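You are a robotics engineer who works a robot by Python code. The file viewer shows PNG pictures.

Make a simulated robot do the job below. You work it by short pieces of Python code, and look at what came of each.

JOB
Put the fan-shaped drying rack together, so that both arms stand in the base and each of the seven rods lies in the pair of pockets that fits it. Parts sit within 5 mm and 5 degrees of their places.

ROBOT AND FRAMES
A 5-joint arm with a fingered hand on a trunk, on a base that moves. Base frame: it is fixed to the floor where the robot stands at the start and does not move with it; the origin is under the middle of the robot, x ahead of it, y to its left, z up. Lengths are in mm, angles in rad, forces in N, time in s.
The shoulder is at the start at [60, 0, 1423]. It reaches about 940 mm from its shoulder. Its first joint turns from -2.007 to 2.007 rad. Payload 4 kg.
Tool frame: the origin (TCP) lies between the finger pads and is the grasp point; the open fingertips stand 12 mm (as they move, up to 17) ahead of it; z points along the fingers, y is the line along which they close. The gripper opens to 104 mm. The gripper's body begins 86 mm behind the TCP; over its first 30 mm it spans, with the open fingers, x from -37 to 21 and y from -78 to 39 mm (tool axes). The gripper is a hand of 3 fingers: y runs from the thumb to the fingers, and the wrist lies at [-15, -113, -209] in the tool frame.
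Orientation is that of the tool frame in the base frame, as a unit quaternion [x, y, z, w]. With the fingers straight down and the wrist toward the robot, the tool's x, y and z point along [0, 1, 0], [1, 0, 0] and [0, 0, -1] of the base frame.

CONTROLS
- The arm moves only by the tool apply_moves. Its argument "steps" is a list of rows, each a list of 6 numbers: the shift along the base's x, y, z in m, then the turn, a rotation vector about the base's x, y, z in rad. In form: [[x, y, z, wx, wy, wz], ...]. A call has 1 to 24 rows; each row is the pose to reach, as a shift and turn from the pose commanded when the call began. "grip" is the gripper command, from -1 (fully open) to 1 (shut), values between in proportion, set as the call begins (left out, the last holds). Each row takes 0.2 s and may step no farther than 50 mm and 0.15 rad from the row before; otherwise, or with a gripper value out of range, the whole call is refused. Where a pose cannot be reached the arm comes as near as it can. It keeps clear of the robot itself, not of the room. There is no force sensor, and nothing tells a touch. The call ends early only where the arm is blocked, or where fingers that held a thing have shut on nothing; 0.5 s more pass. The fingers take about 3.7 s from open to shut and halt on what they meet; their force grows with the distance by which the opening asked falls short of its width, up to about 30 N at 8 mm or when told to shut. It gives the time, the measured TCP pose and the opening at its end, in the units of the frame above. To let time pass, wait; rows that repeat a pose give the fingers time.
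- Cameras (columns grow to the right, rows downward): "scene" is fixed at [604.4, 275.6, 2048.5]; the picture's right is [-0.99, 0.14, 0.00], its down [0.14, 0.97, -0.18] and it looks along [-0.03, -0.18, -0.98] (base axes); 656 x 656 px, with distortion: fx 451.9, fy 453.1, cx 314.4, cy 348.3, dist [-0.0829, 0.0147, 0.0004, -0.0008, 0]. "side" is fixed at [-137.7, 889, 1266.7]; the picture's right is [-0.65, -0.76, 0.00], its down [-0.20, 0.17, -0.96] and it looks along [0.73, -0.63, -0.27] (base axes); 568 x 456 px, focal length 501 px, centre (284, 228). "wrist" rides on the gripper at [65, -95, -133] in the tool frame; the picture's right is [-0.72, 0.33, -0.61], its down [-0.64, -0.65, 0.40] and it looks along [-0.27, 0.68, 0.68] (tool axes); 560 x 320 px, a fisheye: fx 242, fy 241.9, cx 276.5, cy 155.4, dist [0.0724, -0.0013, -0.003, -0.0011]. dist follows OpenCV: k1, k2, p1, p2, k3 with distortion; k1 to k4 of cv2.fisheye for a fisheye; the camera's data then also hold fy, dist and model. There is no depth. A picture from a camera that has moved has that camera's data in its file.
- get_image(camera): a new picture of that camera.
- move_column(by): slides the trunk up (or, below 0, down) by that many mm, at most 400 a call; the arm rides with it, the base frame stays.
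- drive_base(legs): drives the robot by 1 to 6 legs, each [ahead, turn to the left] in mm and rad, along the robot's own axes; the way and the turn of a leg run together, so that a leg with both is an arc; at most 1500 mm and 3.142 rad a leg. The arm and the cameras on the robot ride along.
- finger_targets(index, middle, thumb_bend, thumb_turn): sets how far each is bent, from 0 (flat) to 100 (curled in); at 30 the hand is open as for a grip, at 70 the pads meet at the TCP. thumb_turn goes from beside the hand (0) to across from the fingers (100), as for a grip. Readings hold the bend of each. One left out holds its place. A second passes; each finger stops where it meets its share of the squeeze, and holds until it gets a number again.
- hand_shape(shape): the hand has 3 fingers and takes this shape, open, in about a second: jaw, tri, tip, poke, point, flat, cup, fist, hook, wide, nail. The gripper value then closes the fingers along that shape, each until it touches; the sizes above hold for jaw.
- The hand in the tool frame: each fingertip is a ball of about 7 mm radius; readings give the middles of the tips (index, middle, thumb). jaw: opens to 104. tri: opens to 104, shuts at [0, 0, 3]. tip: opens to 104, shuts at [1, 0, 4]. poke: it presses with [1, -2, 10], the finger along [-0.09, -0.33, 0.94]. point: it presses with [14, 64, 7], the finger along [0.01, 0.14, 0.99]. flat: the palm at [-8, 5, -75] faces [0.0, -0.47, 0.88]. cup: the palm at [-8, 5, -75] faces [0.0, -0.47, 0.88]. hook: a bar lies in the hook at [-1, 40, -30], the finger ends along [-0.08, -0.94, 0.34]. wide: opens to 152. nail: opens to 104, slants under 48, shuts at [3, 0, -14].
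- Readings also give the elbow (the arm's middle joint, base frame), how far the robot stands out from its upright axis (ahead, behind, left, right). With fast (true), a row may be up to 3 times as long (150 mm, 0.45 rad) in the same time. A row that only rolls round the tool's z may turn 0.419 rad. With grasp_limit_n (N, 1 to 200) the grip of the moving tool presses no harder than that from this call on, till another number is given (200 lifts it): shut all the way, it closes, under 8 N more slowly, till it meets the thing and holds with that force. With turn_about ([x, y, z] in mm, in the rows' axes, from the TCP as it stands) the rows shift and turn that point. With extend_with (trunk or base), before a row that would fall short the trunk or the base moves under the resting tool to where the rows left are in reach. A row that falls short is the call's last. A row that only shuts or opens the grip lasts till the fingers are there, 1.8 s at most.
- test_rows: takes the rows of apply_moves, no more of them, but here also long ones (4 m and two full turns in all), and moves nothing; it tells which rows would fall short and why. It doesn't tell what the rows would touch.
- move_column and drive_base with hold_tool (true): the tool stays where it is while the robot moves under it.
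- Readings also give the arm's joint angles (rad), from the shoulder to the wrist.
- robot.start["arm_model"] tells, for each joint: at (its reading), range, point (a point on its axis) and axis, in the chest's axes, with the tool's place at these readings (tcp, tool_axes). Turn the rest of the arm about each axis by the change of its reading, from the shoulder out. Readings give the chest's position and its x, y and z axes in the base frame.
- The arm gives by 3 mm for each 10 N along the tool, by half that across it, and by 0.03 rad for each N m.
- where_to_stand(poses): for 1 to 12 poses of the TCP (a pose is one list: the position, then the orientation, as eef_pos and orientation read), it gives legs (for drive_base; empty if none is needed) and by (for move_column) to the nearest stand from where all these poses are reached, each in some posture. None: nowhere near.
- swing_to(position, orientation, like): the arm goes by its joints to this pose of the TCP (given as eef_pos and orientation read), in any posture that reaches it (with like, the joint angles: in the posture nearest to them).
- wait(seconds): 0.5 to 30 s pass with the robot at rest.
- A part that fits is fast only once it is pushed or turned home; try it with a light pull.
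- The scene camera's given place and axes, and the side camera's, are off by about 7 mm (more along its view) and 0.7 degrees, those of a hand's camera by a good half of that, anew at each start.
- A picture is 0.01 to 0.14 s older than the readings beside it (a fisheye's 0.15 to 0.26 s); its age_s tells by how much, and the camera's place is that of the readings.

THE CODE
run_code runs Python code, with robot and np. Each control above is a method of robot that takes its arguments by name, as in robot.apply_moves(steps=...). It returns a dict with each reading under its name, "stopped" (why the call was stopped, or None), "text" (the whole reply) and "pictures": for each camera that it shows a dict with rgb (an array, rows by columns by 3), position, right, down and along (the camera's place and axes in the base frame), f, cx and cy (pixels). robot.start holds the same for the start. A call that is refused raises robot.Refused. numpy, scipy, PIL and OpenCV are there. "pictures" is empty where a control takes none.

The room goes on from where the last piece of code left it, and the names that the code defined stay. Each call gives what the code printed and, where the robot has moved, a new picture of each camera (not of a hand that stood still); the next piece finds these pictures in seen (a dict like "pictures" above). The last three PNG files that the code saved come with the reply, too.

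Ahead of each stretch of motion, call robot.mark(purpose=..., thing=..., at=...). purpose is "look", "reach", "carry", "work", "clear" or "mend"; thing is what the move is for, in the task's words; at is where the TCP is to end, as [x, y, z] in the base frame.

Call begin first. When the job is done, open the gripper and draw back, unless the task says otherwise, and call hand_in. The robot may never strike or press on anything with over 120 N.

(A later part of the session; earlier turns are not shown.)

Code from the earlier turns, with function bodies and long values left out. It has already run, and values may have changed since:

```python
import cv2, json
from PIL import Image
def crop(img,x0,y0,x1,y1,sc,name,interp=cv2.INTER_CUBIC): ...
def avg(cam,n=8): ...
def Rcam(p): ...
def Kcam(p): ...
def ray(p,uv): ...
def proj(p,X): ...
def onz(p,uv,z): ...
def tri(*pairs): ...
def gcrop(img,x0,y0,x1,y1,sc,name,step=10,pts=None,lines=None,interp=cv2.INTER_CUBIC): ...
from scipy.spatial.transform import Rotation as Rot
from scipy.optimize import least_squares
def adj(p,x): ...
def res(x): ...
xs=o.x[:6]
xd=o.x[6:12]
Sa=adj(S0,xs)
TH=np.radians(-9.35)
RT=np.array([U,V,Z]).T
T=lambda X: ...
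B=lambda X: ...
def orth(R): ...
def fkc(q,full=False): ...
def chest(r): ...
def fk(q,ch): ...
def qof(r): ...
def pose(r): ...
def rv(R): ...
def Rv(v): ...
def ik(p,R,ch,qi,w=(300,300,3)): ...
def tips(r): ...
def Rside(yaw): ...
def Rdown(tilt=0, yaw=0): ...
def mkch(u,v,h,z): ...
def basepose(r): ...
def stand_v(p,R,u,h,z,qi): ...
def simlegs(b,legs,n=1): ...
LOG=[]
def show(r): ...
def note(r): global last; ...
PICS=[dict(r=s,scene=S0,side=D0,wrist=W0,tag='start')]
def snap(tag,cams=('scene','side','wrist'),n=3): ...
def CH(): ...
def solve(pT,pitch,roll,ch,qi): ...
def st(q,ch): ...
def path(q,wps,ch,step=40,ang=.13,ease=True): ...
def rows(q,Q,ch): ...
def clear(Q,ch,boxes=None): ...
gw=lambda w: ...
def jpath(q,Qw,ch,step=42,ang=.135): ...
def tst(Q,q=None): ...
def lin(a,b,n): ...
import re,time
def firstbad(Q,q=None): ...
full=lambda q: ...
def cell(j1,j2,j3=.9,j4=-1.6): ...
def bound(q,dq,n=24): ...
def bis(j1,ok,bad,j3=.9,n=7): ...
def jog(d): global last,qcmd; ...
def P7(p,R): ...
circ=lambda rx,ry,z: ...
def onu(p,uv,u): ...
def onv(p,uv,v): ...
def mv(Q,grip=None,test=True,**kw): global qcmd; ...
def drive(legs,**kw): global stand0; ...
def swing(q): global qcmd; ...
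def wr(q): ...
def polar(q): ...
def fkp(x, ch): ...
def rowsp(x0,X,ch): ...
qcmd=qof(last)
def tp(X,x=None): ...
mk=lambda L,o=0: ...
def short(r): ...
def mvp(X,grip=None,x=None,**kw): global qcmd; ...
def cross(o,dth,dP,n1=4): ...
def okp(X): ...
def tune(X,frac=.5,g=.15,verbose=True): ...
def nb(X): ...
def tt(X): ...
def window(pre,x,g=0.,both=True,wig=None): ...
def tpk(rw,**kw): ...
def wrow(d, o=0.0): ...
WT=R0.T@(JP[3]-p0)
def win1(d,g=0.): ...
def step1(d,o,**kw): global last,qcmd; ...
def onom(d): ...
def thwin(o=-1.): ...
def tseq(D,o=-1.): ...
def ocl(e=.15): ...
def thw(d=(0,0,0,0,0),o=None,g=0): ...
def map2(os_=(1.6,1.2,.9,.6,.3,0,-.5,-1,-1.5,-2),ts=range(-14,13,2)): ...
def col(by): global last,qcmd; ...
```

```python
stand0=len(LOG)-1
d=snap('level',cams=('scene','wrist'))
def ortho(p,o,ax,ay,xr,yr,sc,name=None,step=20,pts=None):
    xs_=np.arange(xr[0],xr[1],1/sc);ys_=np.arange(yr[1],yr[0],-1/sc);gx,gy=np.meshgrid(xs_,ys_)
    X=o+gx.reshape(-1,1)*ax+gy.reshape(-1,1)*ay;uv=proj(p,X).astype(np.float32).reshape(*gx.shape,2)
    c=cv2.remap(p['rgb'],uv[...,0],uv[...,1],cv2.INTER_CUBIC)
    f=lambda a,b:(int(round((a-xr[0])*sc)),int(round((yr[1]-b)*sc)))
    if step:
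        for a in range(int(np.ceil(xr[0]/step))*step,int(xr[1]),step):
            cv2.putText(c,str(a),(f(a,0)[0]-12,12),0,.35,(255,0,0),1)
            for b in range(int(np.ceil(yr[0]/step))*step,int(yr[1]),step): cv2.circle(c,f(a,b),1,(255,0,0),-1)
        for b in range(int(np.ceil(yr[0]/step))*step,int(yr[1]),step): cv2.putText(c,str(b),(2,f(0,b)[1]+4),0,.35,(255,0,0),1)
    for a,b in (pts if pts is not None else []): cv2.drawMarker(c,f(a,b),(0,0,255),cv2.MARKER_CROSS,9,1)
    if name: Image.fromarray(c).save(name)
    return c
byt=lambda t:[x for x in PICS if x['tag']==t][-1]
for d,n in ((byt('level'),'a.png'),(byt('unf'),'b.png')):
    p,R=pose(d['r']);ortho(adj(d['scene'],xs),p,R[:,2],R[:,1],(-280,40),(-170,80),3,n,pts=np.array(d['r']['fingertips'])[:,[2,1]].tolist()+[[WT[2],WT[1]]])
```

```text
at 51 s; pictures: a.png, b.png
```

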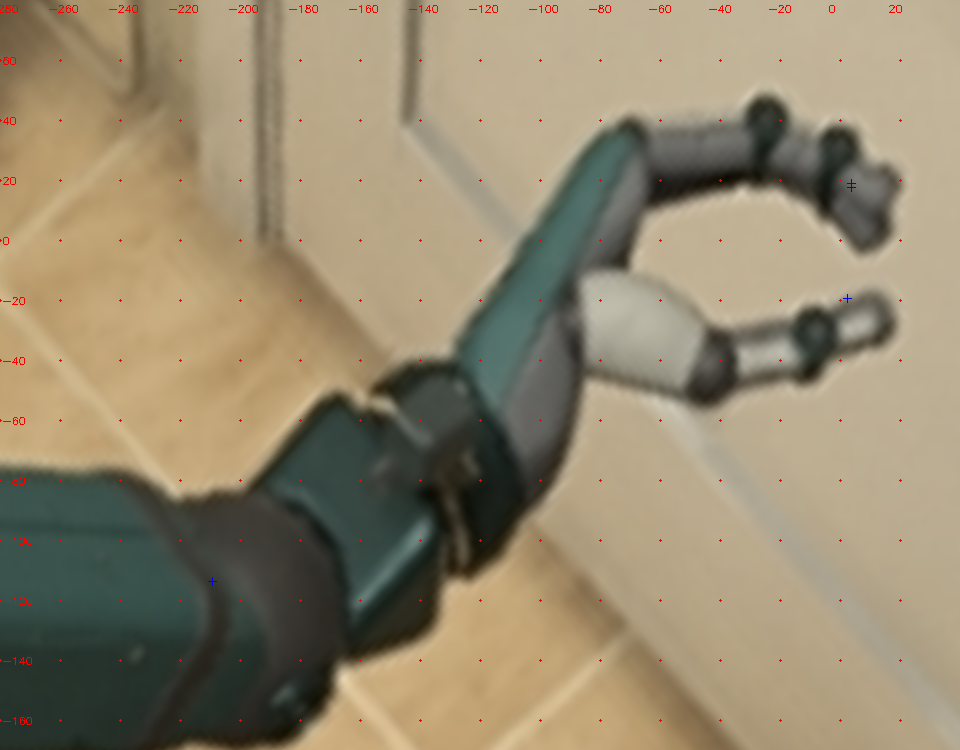

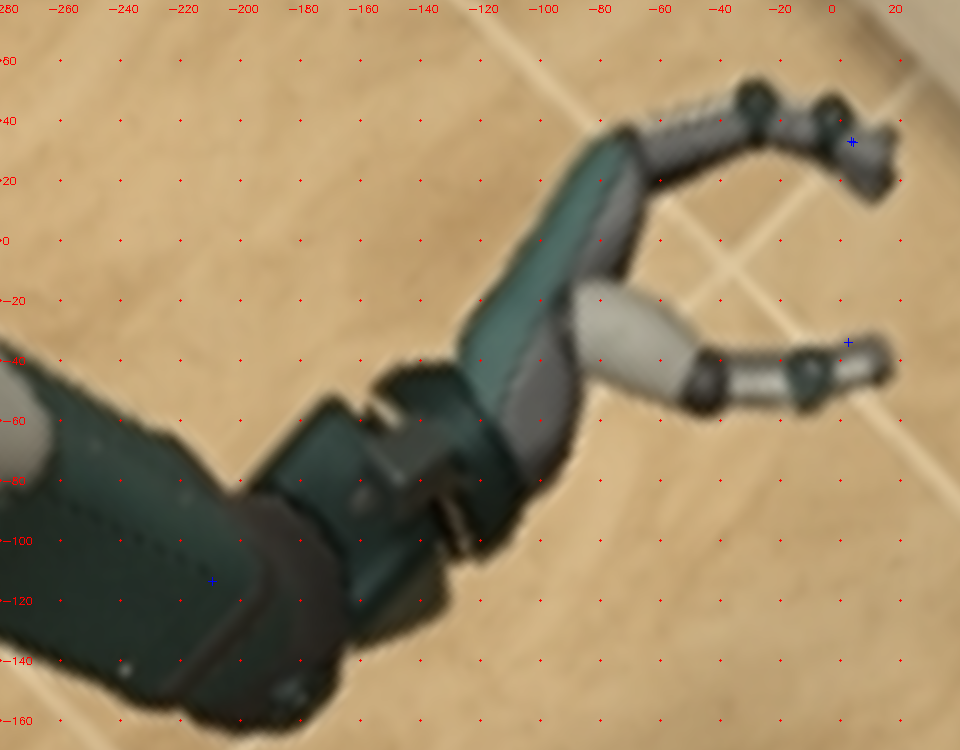

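```python
FD=[]
def fing(**kw):
    global last,qcmd
    r=robot.finger_targets(**kw);last=r;LOG.append({k:v for k,v in r.items() if k!='pictures'});qcmd=qof(r)
    print(r['time'],'fing',kw,r['stopped'],r['bend'],r['fingertips'],r['width']);FD.append((r['bend'],r['fingertips']));return r
robot.mark(purpose='reach',thing='first arm',at=B([587,-72.5,946]).tolist())
fing(index=80,middle=80,thumb_bend=15)
d=snap('curl',cams=('scene','wrist'));p,R=pose(last);ortho(adj(d['scene'],xs),p,R[:,2],R[:,1],(-180,40),(-120,80),3,'a.png',pts=np.array(last['fingertips'])[:,[2,1]])
tw=thw(o=0);print(tw);step1([0,(tw[1]-.7)/1000,0,0,0],0);print(thw(o=0))
for by in (-4,-6,-9):
    ok=col(by);print('   ',thw(o=0))
    if not ok: break
```

```text
52.4 fing {'index': 80, 'middle': 80, 'thumb_bend': 15} None [80.0, 80.0, 20.0, 100.0] [[4.8, -12.6, -14.0], [-9.3, -10.2, -16.3], [-8.0, -70.3, -2.9]] 45.0
(0, 4)
52.9 ok [-1.215, 2.318, 0.03, -0.775, 1.574] o 0.00 err [ 0.   -0.19 -0.31  1.    0.  ] 26.0
(-2, 3)
53.5 col -4 BLOCK  [-1.215, 2.318, 0.03, -0.775, 1.574] z 985.0 0.0 27.0
    (-5, 1)
at 54 s; pictures: scene, wrist, side, a.png
```

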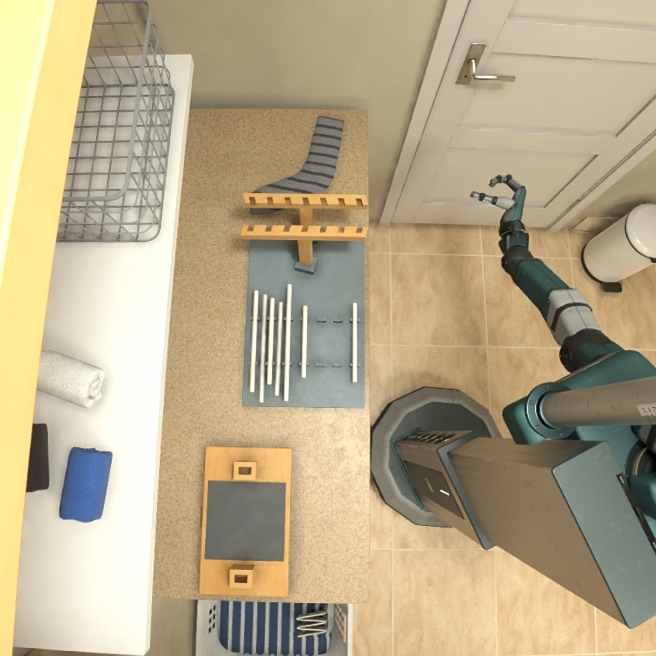

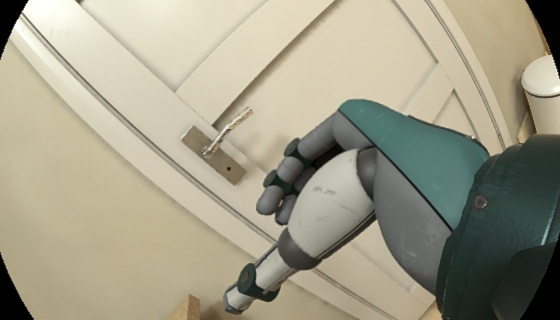

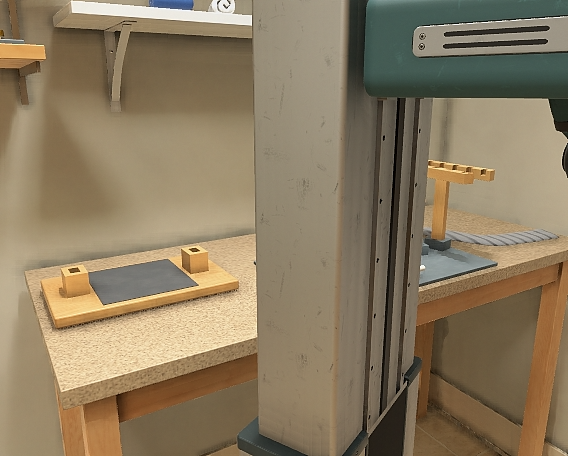

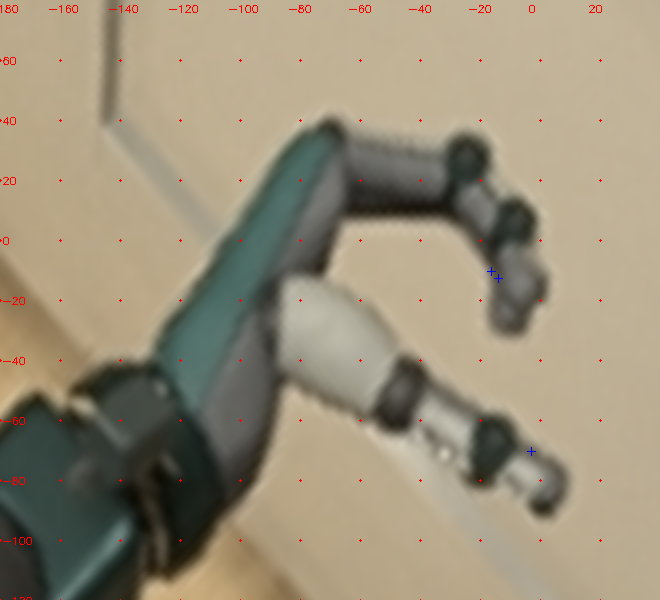

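```python
for by in (-3,-4,-5):
    ok=col(by);print('   ',thw(o=0))
    if not ok: break
```

```text
54.2 col -3 BLOCK  [-1.215, 2.313, 0.042, -0.782, 1.574] z 985.1 0.1 27.0
    (-5, 1)
at 54 s; pictures: scene, wrist, side
```

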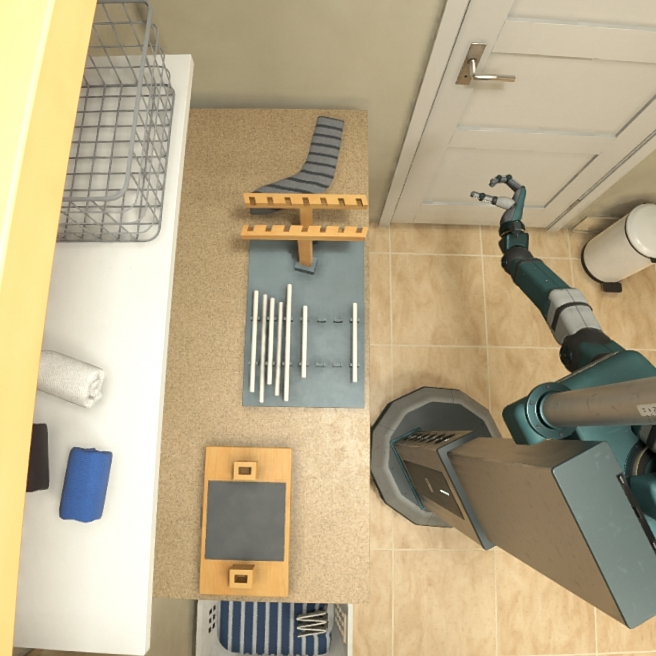

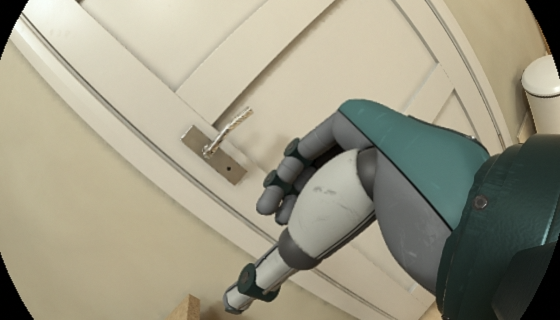

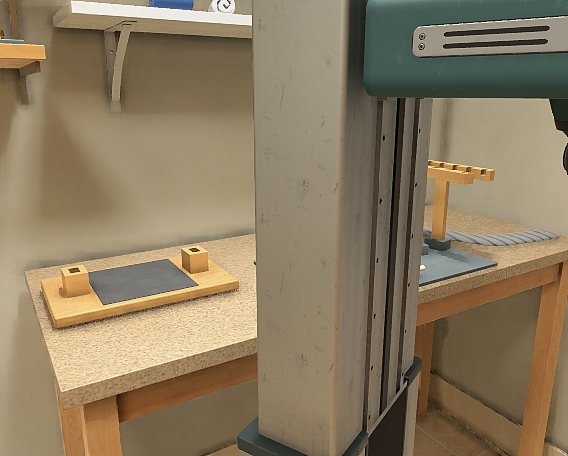

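```python
def resid():
    f=lambda o:'every' in tseq([[0,0,0,0,0]],o)
    a,b=.5,-4.5
    for i in range(5):
        m=(a+b)/2
        if f(m): a=m
        else: b=m
    return -3-(a+b)/2   # negative: aimed inside the elbow's end
e=resid();print(e,thw(o=-2.2-e))
step1([0,-.001,0,0,0],-2.2-e);print(resid(),thw(o=0))
for by in (-2,-3,-4):
    ok=col(by);print('   ',thw(o=0),resid())
    if not ok: break
```

```text
0.171875 (-5, 2)
54.9 ok [-1.215, 2.307, 0.054, -0.789, 1.574] o -2.37 err [ 0.    0.87  2.72 -1.    0.  ] 27.0
-2.171875 (-3, 3)
55.5 col -2 ok [] [-1.215, 2.316, 0.035, -0.778, 1.574] z 982.8 -0.4 29.0
    (-8, 3) 0.328125
56.1 col -3 ok [] [-1.215, 2.318, 0.035, -0.782, 1.574] z 979.0 -3.8 32.0
    (-8, 3) 0.328125
56.9 col -4 ok [] [-1.215, 2.318, 0.031, -0.778, 1.574] z 976.4 -2.6 36.0
    (-8, 3) 0.328125
at 57 s; pictures: scene, wrist, side
```

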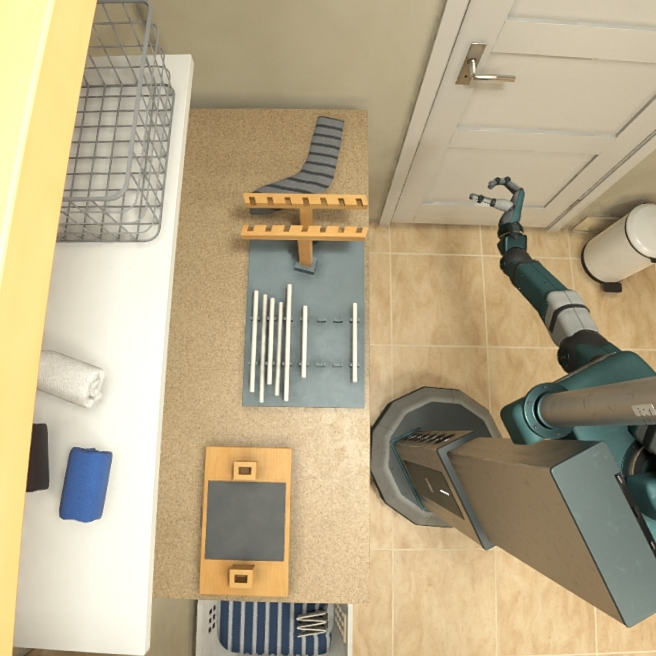

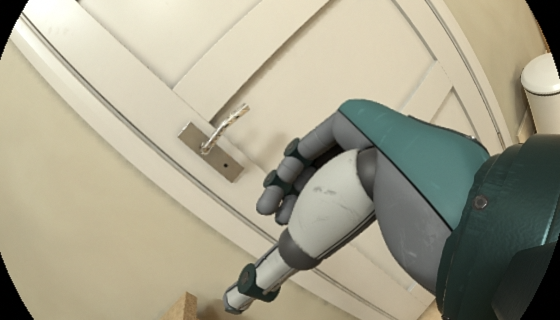

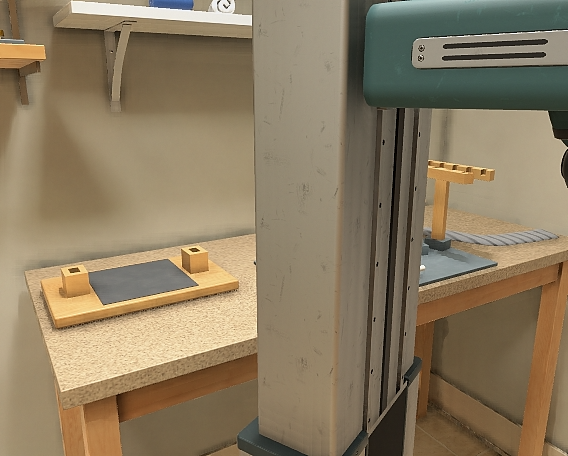

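```python
for by in (-7,-11):
    ok=col(by);print('   ',thw(o=0),resid())
    if not ok: break
```

```text
57.7 col -7 ok [] [-1.215, 2.314, 0.038, -0.782, 1.574] z 969.2 -7.2 43.0
    (-8, 3) 0.328125
58.6 col -11 ok [] [-1.215, 2.316, 0.033, -0.778, 1.574] z 956.8 -12.4 54.0
    (-8, 3) 0.328125
at 59 s; pictures: scene, wrist, side
```

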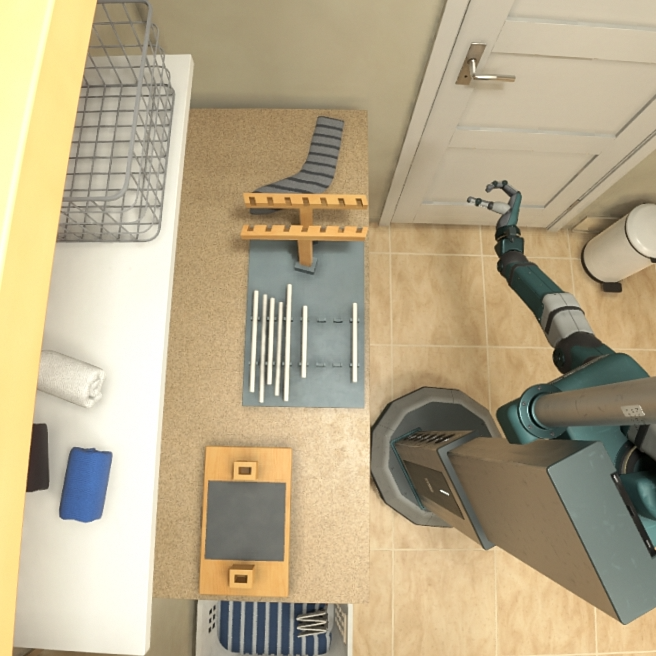

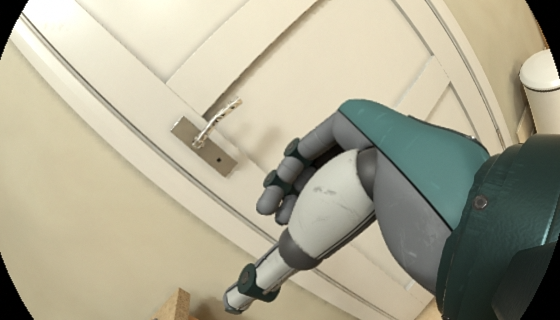

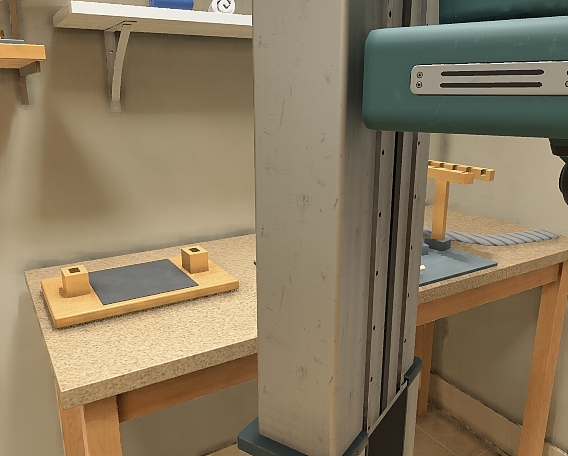

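```python
stand0=len(LOG)-1
def CH():
    L=[l for l in LOG if l['robot x, y, heading']==last['robot x, y, heading']]
    Rm=Rot.from_matrix([chest(r)[1] for r in L]).mean().as_matrix()
    c=np.array([chest(r)[0] for r in L]);c=np.unique(c.round(0),axis=0).mean(0) if len(L)>3 else c.mean(0)
    c[2]=ZTOP-last['trunk travel left (down, up)'][1];return c,Rm
ZTOP=np.mean(np.unique([round(l['chest position'][2]+l['trunk travel left (down, up)'][1],1) for l in LOG]));print(ZTOP)
def bnow():
    c,R=CH();t=T(c);return np.array([t[0],t[1],np.degrees(np.arctan2(R[1,0],R[0,0])-TH)])
def toolat(b,q=None,z=None): 
    p,R=fk(qcmd if q is None else q,mkch(*b,CH()[0][2] if z is None else z));return T(p),RT.T@R
def basefor(pt,target,az,q=None):
    q=qcmd if q is None else q;h=az+np.degrees(q[0]);p,R=toolat([0,0,h],q);x=p+R@np.array(pt,float)
    return np.array([target[0]-x[0],target[1]-x[1],h])
GP=np.array([0,-6.3,6.])
bA=basefor(GP,[587,-72.5],-37);print(bnow(),bA)
snap('low',cams=('scene','wrist'))
for dh in (-20,-15,-12,-10,-8,-6,-4,-2,0):
    p,R=toolat(bA+[0,0,dh]);print(dh,p,'A',(R.T@(np.array([587,-72.5,p[2]])-p))[1:],'B',(R.T@(np.array([587,-152.5,p[2]])-p))[1:],'wrist',p+R@WT)
```

```text
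1476.1136363636367
[  46.22  468.63 -154.67] [ -12.68  394.79 -106.61]
-20 [ 383.22 -253.29  957.4 ] A [-239.58  129.66] B [-164.4   157.02] wrist [225.43 -75.01 942.26]
-15 [ 438.2  -216.32  957.4 ] A [-177.43  106.51] B [-100.15  127.22] wrist [265.47 -52.47 942.26]
-12 [ 469.56 -191.88  957.4 ] A [-141.19   90.05] B [-62.94 106.68] wrist [288.49 -37.3  942.26]
-10 [ 489.74 -174.7   957.4 ] A [-117.53   78.04] B [-38.75  91.93] wrist [303.39 -26.52 942.26]
-8 [ 509.31 -156.82  957.4 ] A [-94.31  65.2 ] B [-15.08  76.33] wrist [317.9  -15.24 942.26]
-6 [ 528.24 -138.26  957.4 ] A [-71.54  51.56] B [ 8.02 59.92] wrist [332.01  -3.45 942.26]
-4 [ 546.52 -119.06  957.4 ] A [-49.27  37.14] B [30.54 42.72] wrist [345.7    8.82 942.26]
-2 [564.11 -99.23 957.4 ] A [-27.51  21.94] B [52.44 24.73] wrist [358.95  21.56 942.26]
0 [581.  -78.8 957.4] A [-6.3  6. ] B [73.7  6. ] wrist [371.75  34.76 942.26]
at 59 s; pictures: none, as the robot has not moved
```

```python
GP=np.array([0,-14,2.])
def plan(b0,b1,kind='best'):
    b0=np.array(b0,float);b1=np.array(b1,float);C=[]
    d=b1[:2]-b0[:2];L=np.linalg.norm(d);dh=np.radians(b1[2]-b0[2])
    forms={'arc-turn':lambda x:[[x[0],x[1]],[0,x[2]]],'turn-arc':lambda x:[[0,x[2]],[x[0],x[1]]],'arcs':lambda x:[[x[0]/2,x[1]],[x[0]/2,x[2]]],'tlt':lambda x:[[0,x[1]],[x[0],0],[0,x[2]]]}
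    for k,f in forms.items():
        if kind not in ('best',k): continue
        for sg in (1,-1):
            o=least_squares(lambda x:(simlegs(b0,f(x))[-1]-b1)*[1,1,10],[sg*L,dh/2,dh/2],x_scale=[100,1,1])
            if o.cost<1e-4: lg=f(o.x);C.append((sum(abs(a)+740*abs(t) for a,t in lg),k,lg))
    C.sort(key=lambda c:c[0]);return [[float(a),float(t)] for a,t in C[0][2] if abs(a)>.2 or abs(t)>3e-4]
def drive(legs,**kw):
    global last,qcmd
    b=bnow();e=simlegs(b,legs)[-1]
    r=robot.drive_base(legs=[[float(a),float(t)] for a,t in legs],**kw);last=r;LOG.append({k:v for k,v in r.items() if k!='pictures'});qcmd=qof(r)
    print(r['time'],'drive',np.round(legs,3).tolist(),short(r),'base',bnow(),'err',bnow()-e,'tcp',T(r['eef_pos']),qcmd.tolist());return r
bA=basefor(GP,[587,-72.5],-41);lg=plan(bnow(),bA+[0,0,-5]);print(bA,lg)
for b in simlegs(bnow(),lg,8):
    p,R=toolat(b);print(b,'A',(R.T@(np.array([587,-72.5,p[2]])-p))[1:],'B',(R.T@(np.array([587,-152.5,p[2]])-p))[1:])
```

```text
[  24.83  427.52 -110.61] [[0.0, 0.6490035961918845], [46.33413728120319, 0.0], [0.0, 0.032662462250474346]]
[  46.22  468.63 -150.02] A [-452.1   171.05] B [-393.98  226.03]
[  46.22  468.63 -145.37] A [-390.2  166.8] B [-327.81  216.88]
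[  46.22  468.63 -140.73] A [-328.84  157.54] B [-262.61  202.4 ]
[  46.22  468.63 -136.08] A [-268.45  143.34] B [-198.79  182.68]
[  46.22  468.63 -131.43] A [-209.4   124.29] B [-136.78  157.86]
[  46.22  468.63 -126.78] A [-152.08  100.51] B [-76.99 128.1 ]
[  46.22  468.63 -122.13] A [-96.89  72.18] B [-19.8   93.58]
[  46.22  468.63 -117.49] A [-44.17  39.46] B [34.4  54.55]
[  43.54  463.49 -117.49] A [-49.72  41.12] B [28.85 56.2 ]
[  40.87  458.35 -117.49] A [-55.27  42.77] B [23.3  57.86]
[  38.2   453.22 -117.49] A [-60.82  44.43] B [17.75 59.52]
[  35.52  448.08 -117.49] A [-66.37  46.08] B [12.2  61.17]
[  32.85  442.94 -117.49] A [-71.92  47.74] B [ 6.65 62.83]
[  30.18  437.8  -117.49] A [-77.47  49.4 ] B [ 1.1  64.48]
[  27.5   432.66 -117.49] A [-83.02  51.05] B [-4.45 66.14]
[  24.83  427.52 -117.49] A [-88.57  52.71] B [-10.   67.8]
[  24.83  427.52 -117.25] A [-85.93  51.13] B [-7.31 65.9 ]
[  24.83  427.52 -117.02] A [-83.3   49.54] B [-4.62 63.99]
[  24.83  427.52 -116.78] A [-80.68  47.94] B [-1.94 62.07]
[  24.83  427.52 -116.55] A [-78.06  46.33] B [ 0.74 60.14]
[  24.83  427.52 -116.32] A [-75.45  44.71] B [ 3.4  58.19]
[  24.83  427.52 -116.08] A [-72.85  43.08] B [ 6.06 56.24]
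[  24.83  427.52 -115.85] A [-70.25  41.44] B [ 8.71 54.28]
[  24.83  427.52 -115.61] A [-67.66  39.79] B [11.35 52.3 ]
at 59 s; pictures: none, as the robot has not moved
```

```python
lg=plan(bnow(),bA+[0,0,-5],'arcs');r=drive(lg)
d=snap('preA');print(thw(o=0),resid())
gcrop(d['wrist']['rgb'],0,0,420,320,3,'a.png',step=20);gcrop(d['scene']['rgb'],235,180,425,320,6,'b.png',pts=proj(Sa,tips(last)))
```

```text
73.9 drive [[23.991, 0.951], [23.991, -0.269]] [] base [  24.5   427.97 -115.9 ] err [-0.33  0.44 -0.28] tcp [ 532.59 -133.65  956.7 ] [-1.215, 2.321, 0.028, -0.775, 1.574]
(-10, 3) 0.015625
at 74 s; pictures: scene, wrist, side, a.png, b.png
```

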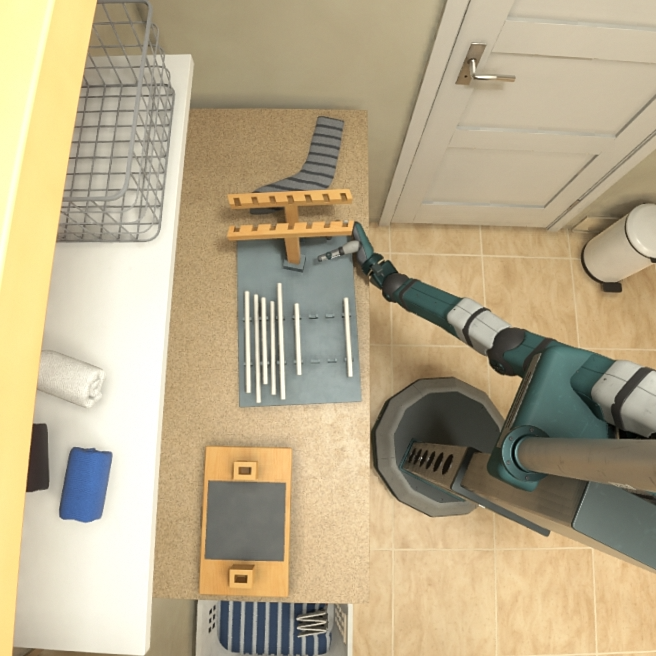

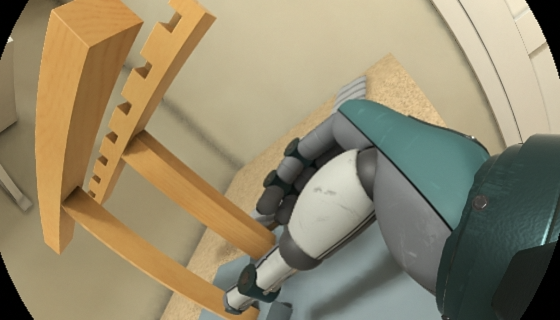

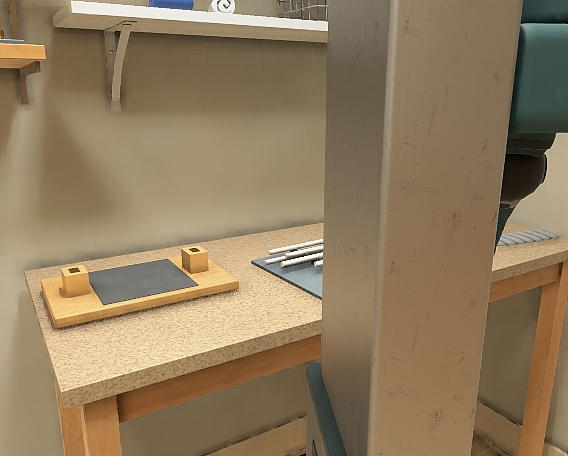

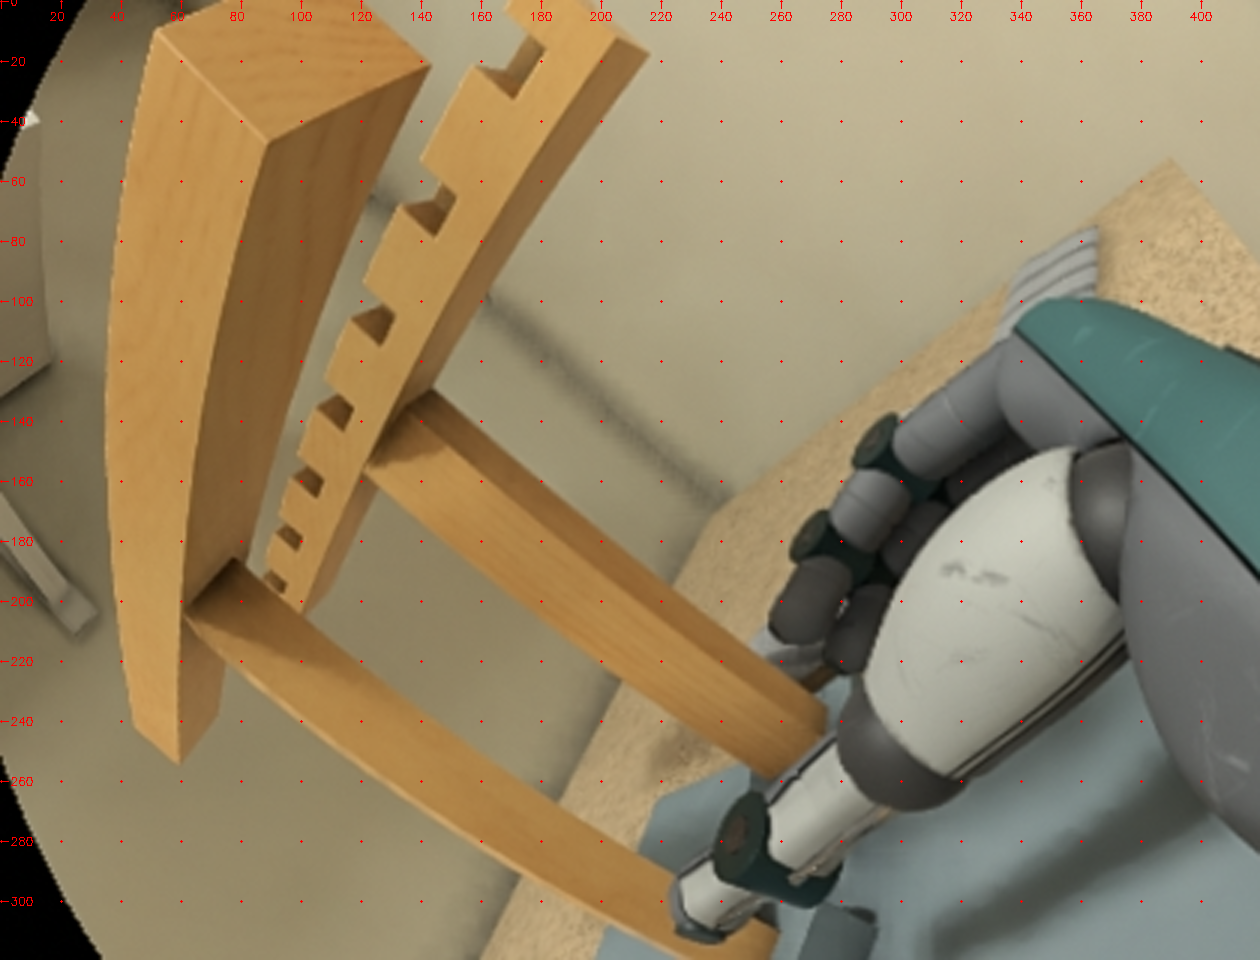

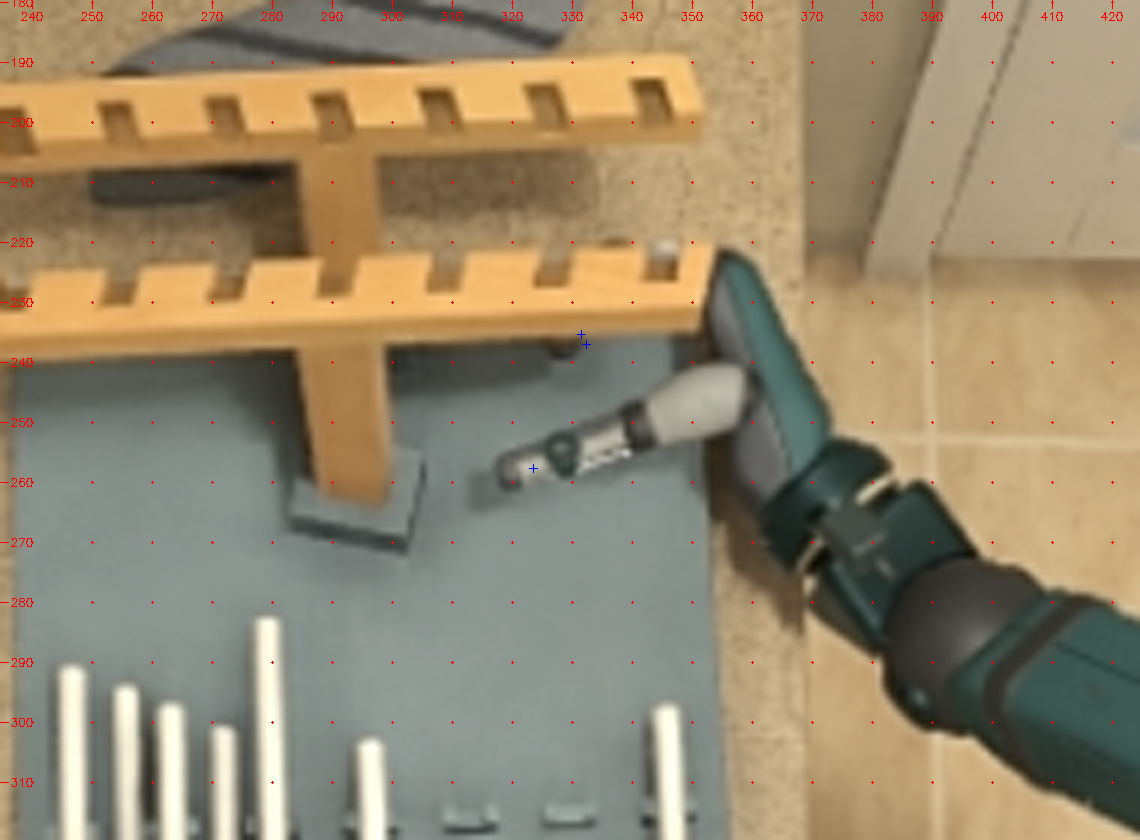

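```python
# ---------- model-based edge fitting ----------
def toolmeas(d):
    r=d['r'];p,R=pose(r);return p,R
Ms=[(pose(d['r'])[1].T@(d['wrist']['position']-pose(d['r'])[0]),pose(d['r'])[1].T@orth(Rcam(d['wrist']))) for d in PICS if 'wrist' in d]
MP=np.mean([m[0] for m in Ms],0);MR=Rot.from_matrix([m[1] for m in Ms]).mean().as_matrix()
print(MP,np.std([m[0] for m in Ms],0),np.degrees(np.std([rv(m[1]@MR.T) for m in Ms],0)))
def toolmeas(d):
    r=d['r'];p,R=pose(r);Ps=[p];Rs=[R]
    if 'wrist' in d:
        Rw=orth(Rcam(d['wrist']))@MR.T;Rs.append(Rw);Ps.append(d['wrist']['position']-Rw@MP)
    pf,Rf=fk(qof(r),d.get('ch') or chest(r));Ps.append(pf+[0,0,.6]);Rs.append(Rf)
    return T(np.mean(Ps,0)),RT.T@Rot.from_matrix(Rs).mean().as_matrix()
PR={}   # name -> [value, prior, sigma]
def par(n,v,sg): PR[n]=[np.array(v,float),np.array(v,float),np.broadcast_to(np.array(sg,float),np.shape(v)).copy()]
val=lambda:{k:v[0] for k,v in PR.items()}
D2=np.radians
par('scene',np.zeros(6),[5,5,8,.45,.45,.45]);par('side',np.zeros(6),[7,7,5,.45,.45,.45]);par('mount',np.zeros(6),[3,3,3,.3,.3,.3])
PR['scene'][0]=np.r_[xs[:3],np.degrees(xs[3:])];PR['side'][0]=np.r_[xd[:3],np.degrees(xd[3:])]
# arm: Lx, ya, yb, H, px, py, pw, pd, yp, Lp, slope
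par('arm',[138,13.3,13.3,25,15,9,6.5,11,2,200,.25],[3,3,3,3,2,2,2,3,3,10,.01])
def X6(x): return x[:3],Rv(D2([x[3],x[4],0]))@Rv([0,0,D2(x[5])])
def toolP(d,P):
    if 'tm' not in d: d['tm']=toolmeas(d)
    p,R=d['tm'];x=P.get('t_'+d['tag'])
    return (p,R) if x is None else (p+x[:3],Rv(D2(x[3:]))@R)
def camP(d,c,P):
    if c!='wrist': x=P[c];return adj(d[c],np.r_[x[:3],D2(x[3:])])
    p,R=toolP(d,P);m=P['mount'];q=dict(d[c]);Rc=RT@R@Rv(D2(m[3:]))@MR
    q['position']=B(p+R@(MP+m[:3]));q['right'],q['down'],q['along']=Rc.T;return q
def prism(xy,z0,z1): return np.array([[*a,z] for z in (z0,z1) for a in xy],float)
PE=[(0,1),(1,2),(2,3),(3,0),(4,5),(5,6),(6,7),(7,4),(0,4),(1,5),(2,6),(3,7)]
rect=lambda a,b,c=(0,0):[[c[0]-a,c[1]-b],[c[0]+a,c[1]-b],[c[0]+a,c[1]+b],[c[0]-a,c[1]+b]]
def armgeo(P,sg):
    Lx,ya,yb,H,px,py,pw,pd,yp,Lp,m=P['arm']
    hd=prism([[-Lx,-m*Lx-ya],[Lx,m*Lx-ya],[Lx,m*Lx+yb],[-Lx,-m*Lx+yb]],0,H);po=prism(rect(px,py),-Lp,0)
    E=[hd[list(e)] for e in PE if e!=(4,5)]+[po[list(e)] for e in PE]
    I=lambda x,z:[x,m*x-ya,z];xl=-Lx
    for k in range(-3,4):
        a,b=40*k-pw,40*k+pw;y=m*40*k+yp
        E+=[[I(xl,H),I(a,H)],[I(a,H),I(a,H-pd)],[I(a,H-pd),I(b,H-pd)],[I(b,H-pd),I(b,H)],[I(a,H),[a,y,H]],[[a,y,H],[b,y,H]],[[b,y,H],I(b,H)]];xl=b
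    E.append([I(xl,H),I(Lx,H)]);f=np.array([1,sg,1])
    return np.array(E,float)*f,[hd*f,po*f]
def place(g,x):
    p,R=X6(x) if not isinstance(x,tuple) else x;return g[0]@R.T+p,[a@R.T+p for a in g[1]]
from scipy.spatial import ConvexHull
from scipy.ndimage import map_coordinates,gaussian_filter
def hidden(o,X,solids):
    h=np.zeros(len(X),bool);d=X-o;L=np.linalg.norm(d,axis=1);d=d/L[:,None]
    for sld in solids:
        eq=ConvexHull(sld).equations;den=d@eq[:,:3].T;num=-(eq[:,:3]@o+eq[:,3]+.15)
        with np.errstate(all='ignore'): t=num/den
        t0=np.where(den<0,t,-1e9).max(1);t1=np.where(den>0,t,1e9).min(1);h|=(t0<t1)&(t0<L-.2)&(t1>0)
    return h
OBS=[]  # dict(d,cam,geo(P,origin)->(edges,solids),pts,mask)
def search(ob,P,rng,sp=3.):
    cam=camP(ob['d'],ob['cam'],P);o=T(cam['position']);E,sol=ob['geo'](P,o)
    if 'img' not in ob: ob['img']=gaussian_filter(cam['rgb'].astype(np.float32),(.4,.4,0))
    a=proj(cam,B(E[:,0]));b=proj(cam,B(E[:,1]));n=np.clip(np.linalg.norm(a-b,axis=1),0,600)
    I=[];S=[]
    for i,l in enumerate(n):
        if l<3.2: continue
        k=int(np.clip(l/sp,1,25));I+=[i]*k;mg=min(.5,1.6/l);S+=list(mg+(1-2*mg)*(np.arange(k)+.5)/k)
    I=np.array(I);S=np.array(S);X=E[I,0]+(E[I,1]-E[I,0])*S[:,None]
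    uv=proj(cam,B(X));t=proj(cam,B(X+(E[I,1]-E[I,0])*.001))-uv;t/=np.linalg.norm(t,axis=1)[:,None];N=np.c_[-t[:,1],t[:,0]]
    h,w=cam['rgb'].shape[:2];ok=(uv[:,0]>4)&(uv[:,0]<w-5)&(uv[:,1]>4)&(uv[:,1]<h-5)&~hidden(o,X,sol)&((B(X)-cam['position'])@cam['along']>5)
    if ob['cam']=='wrist': ok&=np.linalg.norm(uv-[276.5,155.4],axis=1)<282
    if ob.get('mask') is not None: ok&=~ob['mask'][np.clip(uv[:,1].round().astype(int),0,h-1),np.clip(uv[:,0].round().astype(int),0,w-1)]
    I,S,uv,N,t=I[ok],S[ok],uv[ok],N[ok],t[ok]
    ss=np.arange(-rng-1,rng+1.01,.25);pr=0
    for e in (-.8,0,.8):
        G=uv[:,None]+N[:,None]*ss[None,:,None]+t[:,None]*e
        pr=pr+np.stack([map_coordinates(ob['img'][...,c],[G[...,1],G[...,0]],order=3,mode='nearest') for c in range(3)],-1)/3
    g=np.linalg.norm(pr[:,4:]-pr[:,:-4],axis=2);s2=ss[2:-2]
    pk=np.zeros_like(g,bool);pk[:,1:-1]=(g[:,1:-1]>=g[:,2:])&(g[:,1:-1]>g[:,:-2])
    sc_=np.where(pk,np.sqrt(g)*np.exp(-.5*(s2/(rng*.7))**2),0);k=np.clip(sc_.argmax(1),1,len(s2)-2);ar=np.arange(len(k))
    g0,gm,gp=g[ar,k],g[ar,k-1],g[ar,k+1];off=s2[k]+.25*np.clip(.5*(gm-gp)/(gm-2*g0+gp-1e-9),-1,1);ok=(g0>9)&pk[ar,k]
    ob['m']=(I[ok],S[ok],(uv+N*off[:,None])[ok],N[ok],np.clip(g0[ok]/30,.4,1))
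def obres(ob,P):
    cam=camP(ob['d'],ob['cam'],P);E,_=ob['geo'](P,T(cam['position']));I,S,m,N,w=ob['m']
    if not len(I): return np.zeros(0)
    return ((proj(cam,B(E[I,0]+(E[I,1]-E[I,0])*S[:,None]))-m)*N).sum(1)*w
def fit(obs,free,rngs=(3,2,1.5),extra=None,quiet=False):
    sz=np.cumsum([0]+[len(PR[n][0]) for n in free])
    def unp(x):
        P=val();P.update({n:x[sz[i]:sz[i+1]] for i,n in enumerate(free)});return P
    pri=np.concatenate([PR[n][1] for n in free]);sg=np.concatenate([PR[n][2] for n in free])
    for rng in rngs:
        for ob in obs: search(ob,val(),rng)
        c=rng/4
        def f(x):
            P=unp(x);r=np.concatenate([obres(ob,P) for ob in obs]+[np.zeros(0)]);r=np.sign(r)*c*np.sqrt(np.log1p((r/c)**2))/.45
            return np.r_[r,(x-pri)/sg,[] if extra is None else extra(P)]
        o=least_squares(f,np.concatenate([PR[n][0] for n in free]),method='lm',x_scale='jac',max_nfev=15*(sz[-1]+1),diff_step=None)
        for n,v in unp(o.x).items(): PR[n][0]=np.array(v)
    sd=np.sqrt(np.diag(np.linalg.inv(o.jac.T@o.jac)))
    if not quiet:
        for i,n in enumerate(free): print(n,PR[n][0],'+-',sd[sz[i]:sz[i+1]])
        print([(ob['d']['tag'],ob['cam'],len(ob['m'][0]),round(float(np.median(abs(obres(ob,val())))),2)) for ob in obs])
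def draw(ob,box,sc,name,edges=True):
    P=val();cam=camP(ob['d'],ob['cam'],P);o=T(cam['position']);E,sol=ob['geo'](P,o);x0,y0,x1,y1=box
    c=cv2.resize(np.ascontiguousarray(cam['rgb'][y0:y1,x0:x1]),None,fx=sc,fy=sc,interpolation=cv2.INTER_CUBIC)
    a=proj(cam,B(E[:,0]));b=proj(cam,B(E[:,1]));n=np.clip(np.linalg.norm(a-b,axis=1)*sc/5,2,200).astype(int)
    X=np.concatenate([np.linspace(e[0],e[1],k) for e,k in zip(E,n)]);X=X[~hidden(o,X,sol)]
    for u,v in (proj(cam,B(X))-[x0,y0]+.5)*sc-.5:
        if 0<=u<c.shape[1]-1 and 0<=v<c.shape[0]-1: c[int(v):int(v)+2,int(u):int(u)+2]=(0,0,255)
    Image.fromarray(c).save(name)
def join(*gs): return np.concatenate([g[0] for g in gs]),sum([g[1] for g in gs],[])
def stands(P,a,b):
    return np.zeros((0,2,3)),[prism(rect(26,20),-260,885.5-P[n][2])@X6(P[n])[1].T+P[n][:3] for n in (a,b)]
def armsgeo(a,b): return lambda P,o:join(place(armgeo(P,1),P[a]),place(armgeo(P,-1),P[b]),stands(P,a,b))
sgA=[30,30,30,.6,.6,5]
par('A0',[587,-72.8,1063.5,0,0,-14.2],sgA);par('B0',[586.5,-152.4,1063.5,0,0,13.8],sgA)
d1=byt('preA');pa=T(onz(Sa,[(290.5,227)],1088.5))[0];pb=T(onz(Sa,[(289.3,195.7)],1088.5))[0];print(pa,pb)
par('A1',[*pa[:2],1063.5,0,0,-10.7],sgA);par('B1',[*pb[:2],1063.5,0,0,17.3],sgA);par('t_preA',np.zeros(6),[.7,.7,.7,.08,.08,.08])
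WC=[('A1',0,7,(51.7,9.3)),('A1',0,3,(89,47.3)),('A1',0,0,(143.3,21)),('A1',0,6,(44.3,240)),('A1',0,2,(59.3,254.7)),('A1',0,1,(72.7,237.7)),('A1',1,7,(61.7,204)),('A1',1,4,(77.3,185.7)),
    ('B1',0,0,(204.7,11.7)),('B1',0,3,(216.3,17)),('B1',1,7,(144,129)),('B1',1,4,(133.7,136)),('B1',1,5,(121.7,155.3))]
def ex(P):
    X=[place(armgeo(P,1 if n[0]=='A' else -1),P[n])[1][s_][i] for n,s_,i,uv in WC]
    return ((proj(camP(d1,'wrist',P),B(X))-[w[3] for w in WC])/.7).ravel()
d0=PICS[0]
oS0=dict(d=d0,cam='scene',geo=armsgeo('A0','B0'));oD0=dict(d=d0,cam='side',geo=armsgeo('A0','B0'));oS1=dict(d=d1,cam='scene',geo=armsgeo('A1','B1'));oW1=dict(d=d1,cam='wrist',geo=armsgeo('A1','B1'))
same=lambda P:np.array([P['A0'][2]-P['A1'][2],P['B0'][2]-P['B1'][2],P['A0'][2]-P['B0'][2]])/.2
t0=time.time();fit([oS0,oD0,oS1],['scene','side','mount','arm','A0','B0','A1','B1','t_preA'],(2.5,1.5),extra=lambda P:np.r_[ex(P),same(P)]);print(time.time()-t0,ex(val()).round(1))
draw(oW1,(0,0,330,320),3,'a.png');draw(oS1,(220,180,370,280),7,'b.png')
```

```text
[  65.14  -94.16 -132.58] [1.15 0.99 0.57] [0.06 0.07 0.03]
[ 618.07  -80.19 1088.5 ] [ 623.18 -158.53 1088.5 ]
scene [-1.34  0.89  0.21  0.27 -0.22 -0.39] +- [3.44 3.83 3.67 0.23 0.17 0.22]
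side [-0.66 -1.38  2.41 -0.04 -0.08 -0.41] +- [4.25 4.8  3.61 0.15 0.19 0.22]
mount [-1.16 -0.13  0.76  0.27 -0.21 -0.23] +- [2.58 2.63 2.59 0.22 0.2  0.22]
arm [138.22  13.41  12.57  23.63  15.09   8.8    6.46  10.42   2.52 200.05   0.24] +- [ 0.26  0.3   0.3   0.22  0.14  0.19  0.12  0.56  0.37 10.    0.01]
A0 [ 582.91  -72.57 1070.11   -0.17   -0.09  -13.77] +- [2.71 2.79 2.71 0.26 0.19 0.42]
B0 [ 582.5  -152.97 1070.12    0.03   -0.11   13.23] +- [2.8  2.87 2.73 0.26 0.21 0.42]
A1 [ 614.27  -78.24 1070.14   -0.11   -0.27  -10.16] +- [2.72 2.82 2.71 0.4  0.19 0.41]
B1 [ 618.72 -158.5  1070.08    0.25   -0.04   16.91] +- [2.82 2.9  2.74 0.45 0.21 0.42]
t_preA [ 0.04  0.   -0.06 -0.02  0.02  0.02] +- [0.7  0.7  0.7  0.08 0.08 0.08]
[('start', 'scene', 274, 0.11), ('start', 'side', 309, 0.15), ('preA', 'scene', 279, 0.12)]
3.747270345687866 [-0.7  0.1  0.4  0.3  0.8  0.5  0.8  2.5  0.8 -0.1  0.   0.1 -1.8 -1.1 -0.2 -1.3 -0.2 -0.1  0.   0.3  0.1 -0.7  0.9 -1.8 -1.   1.8]
at 74 s; pictures: a.png, b.png
```

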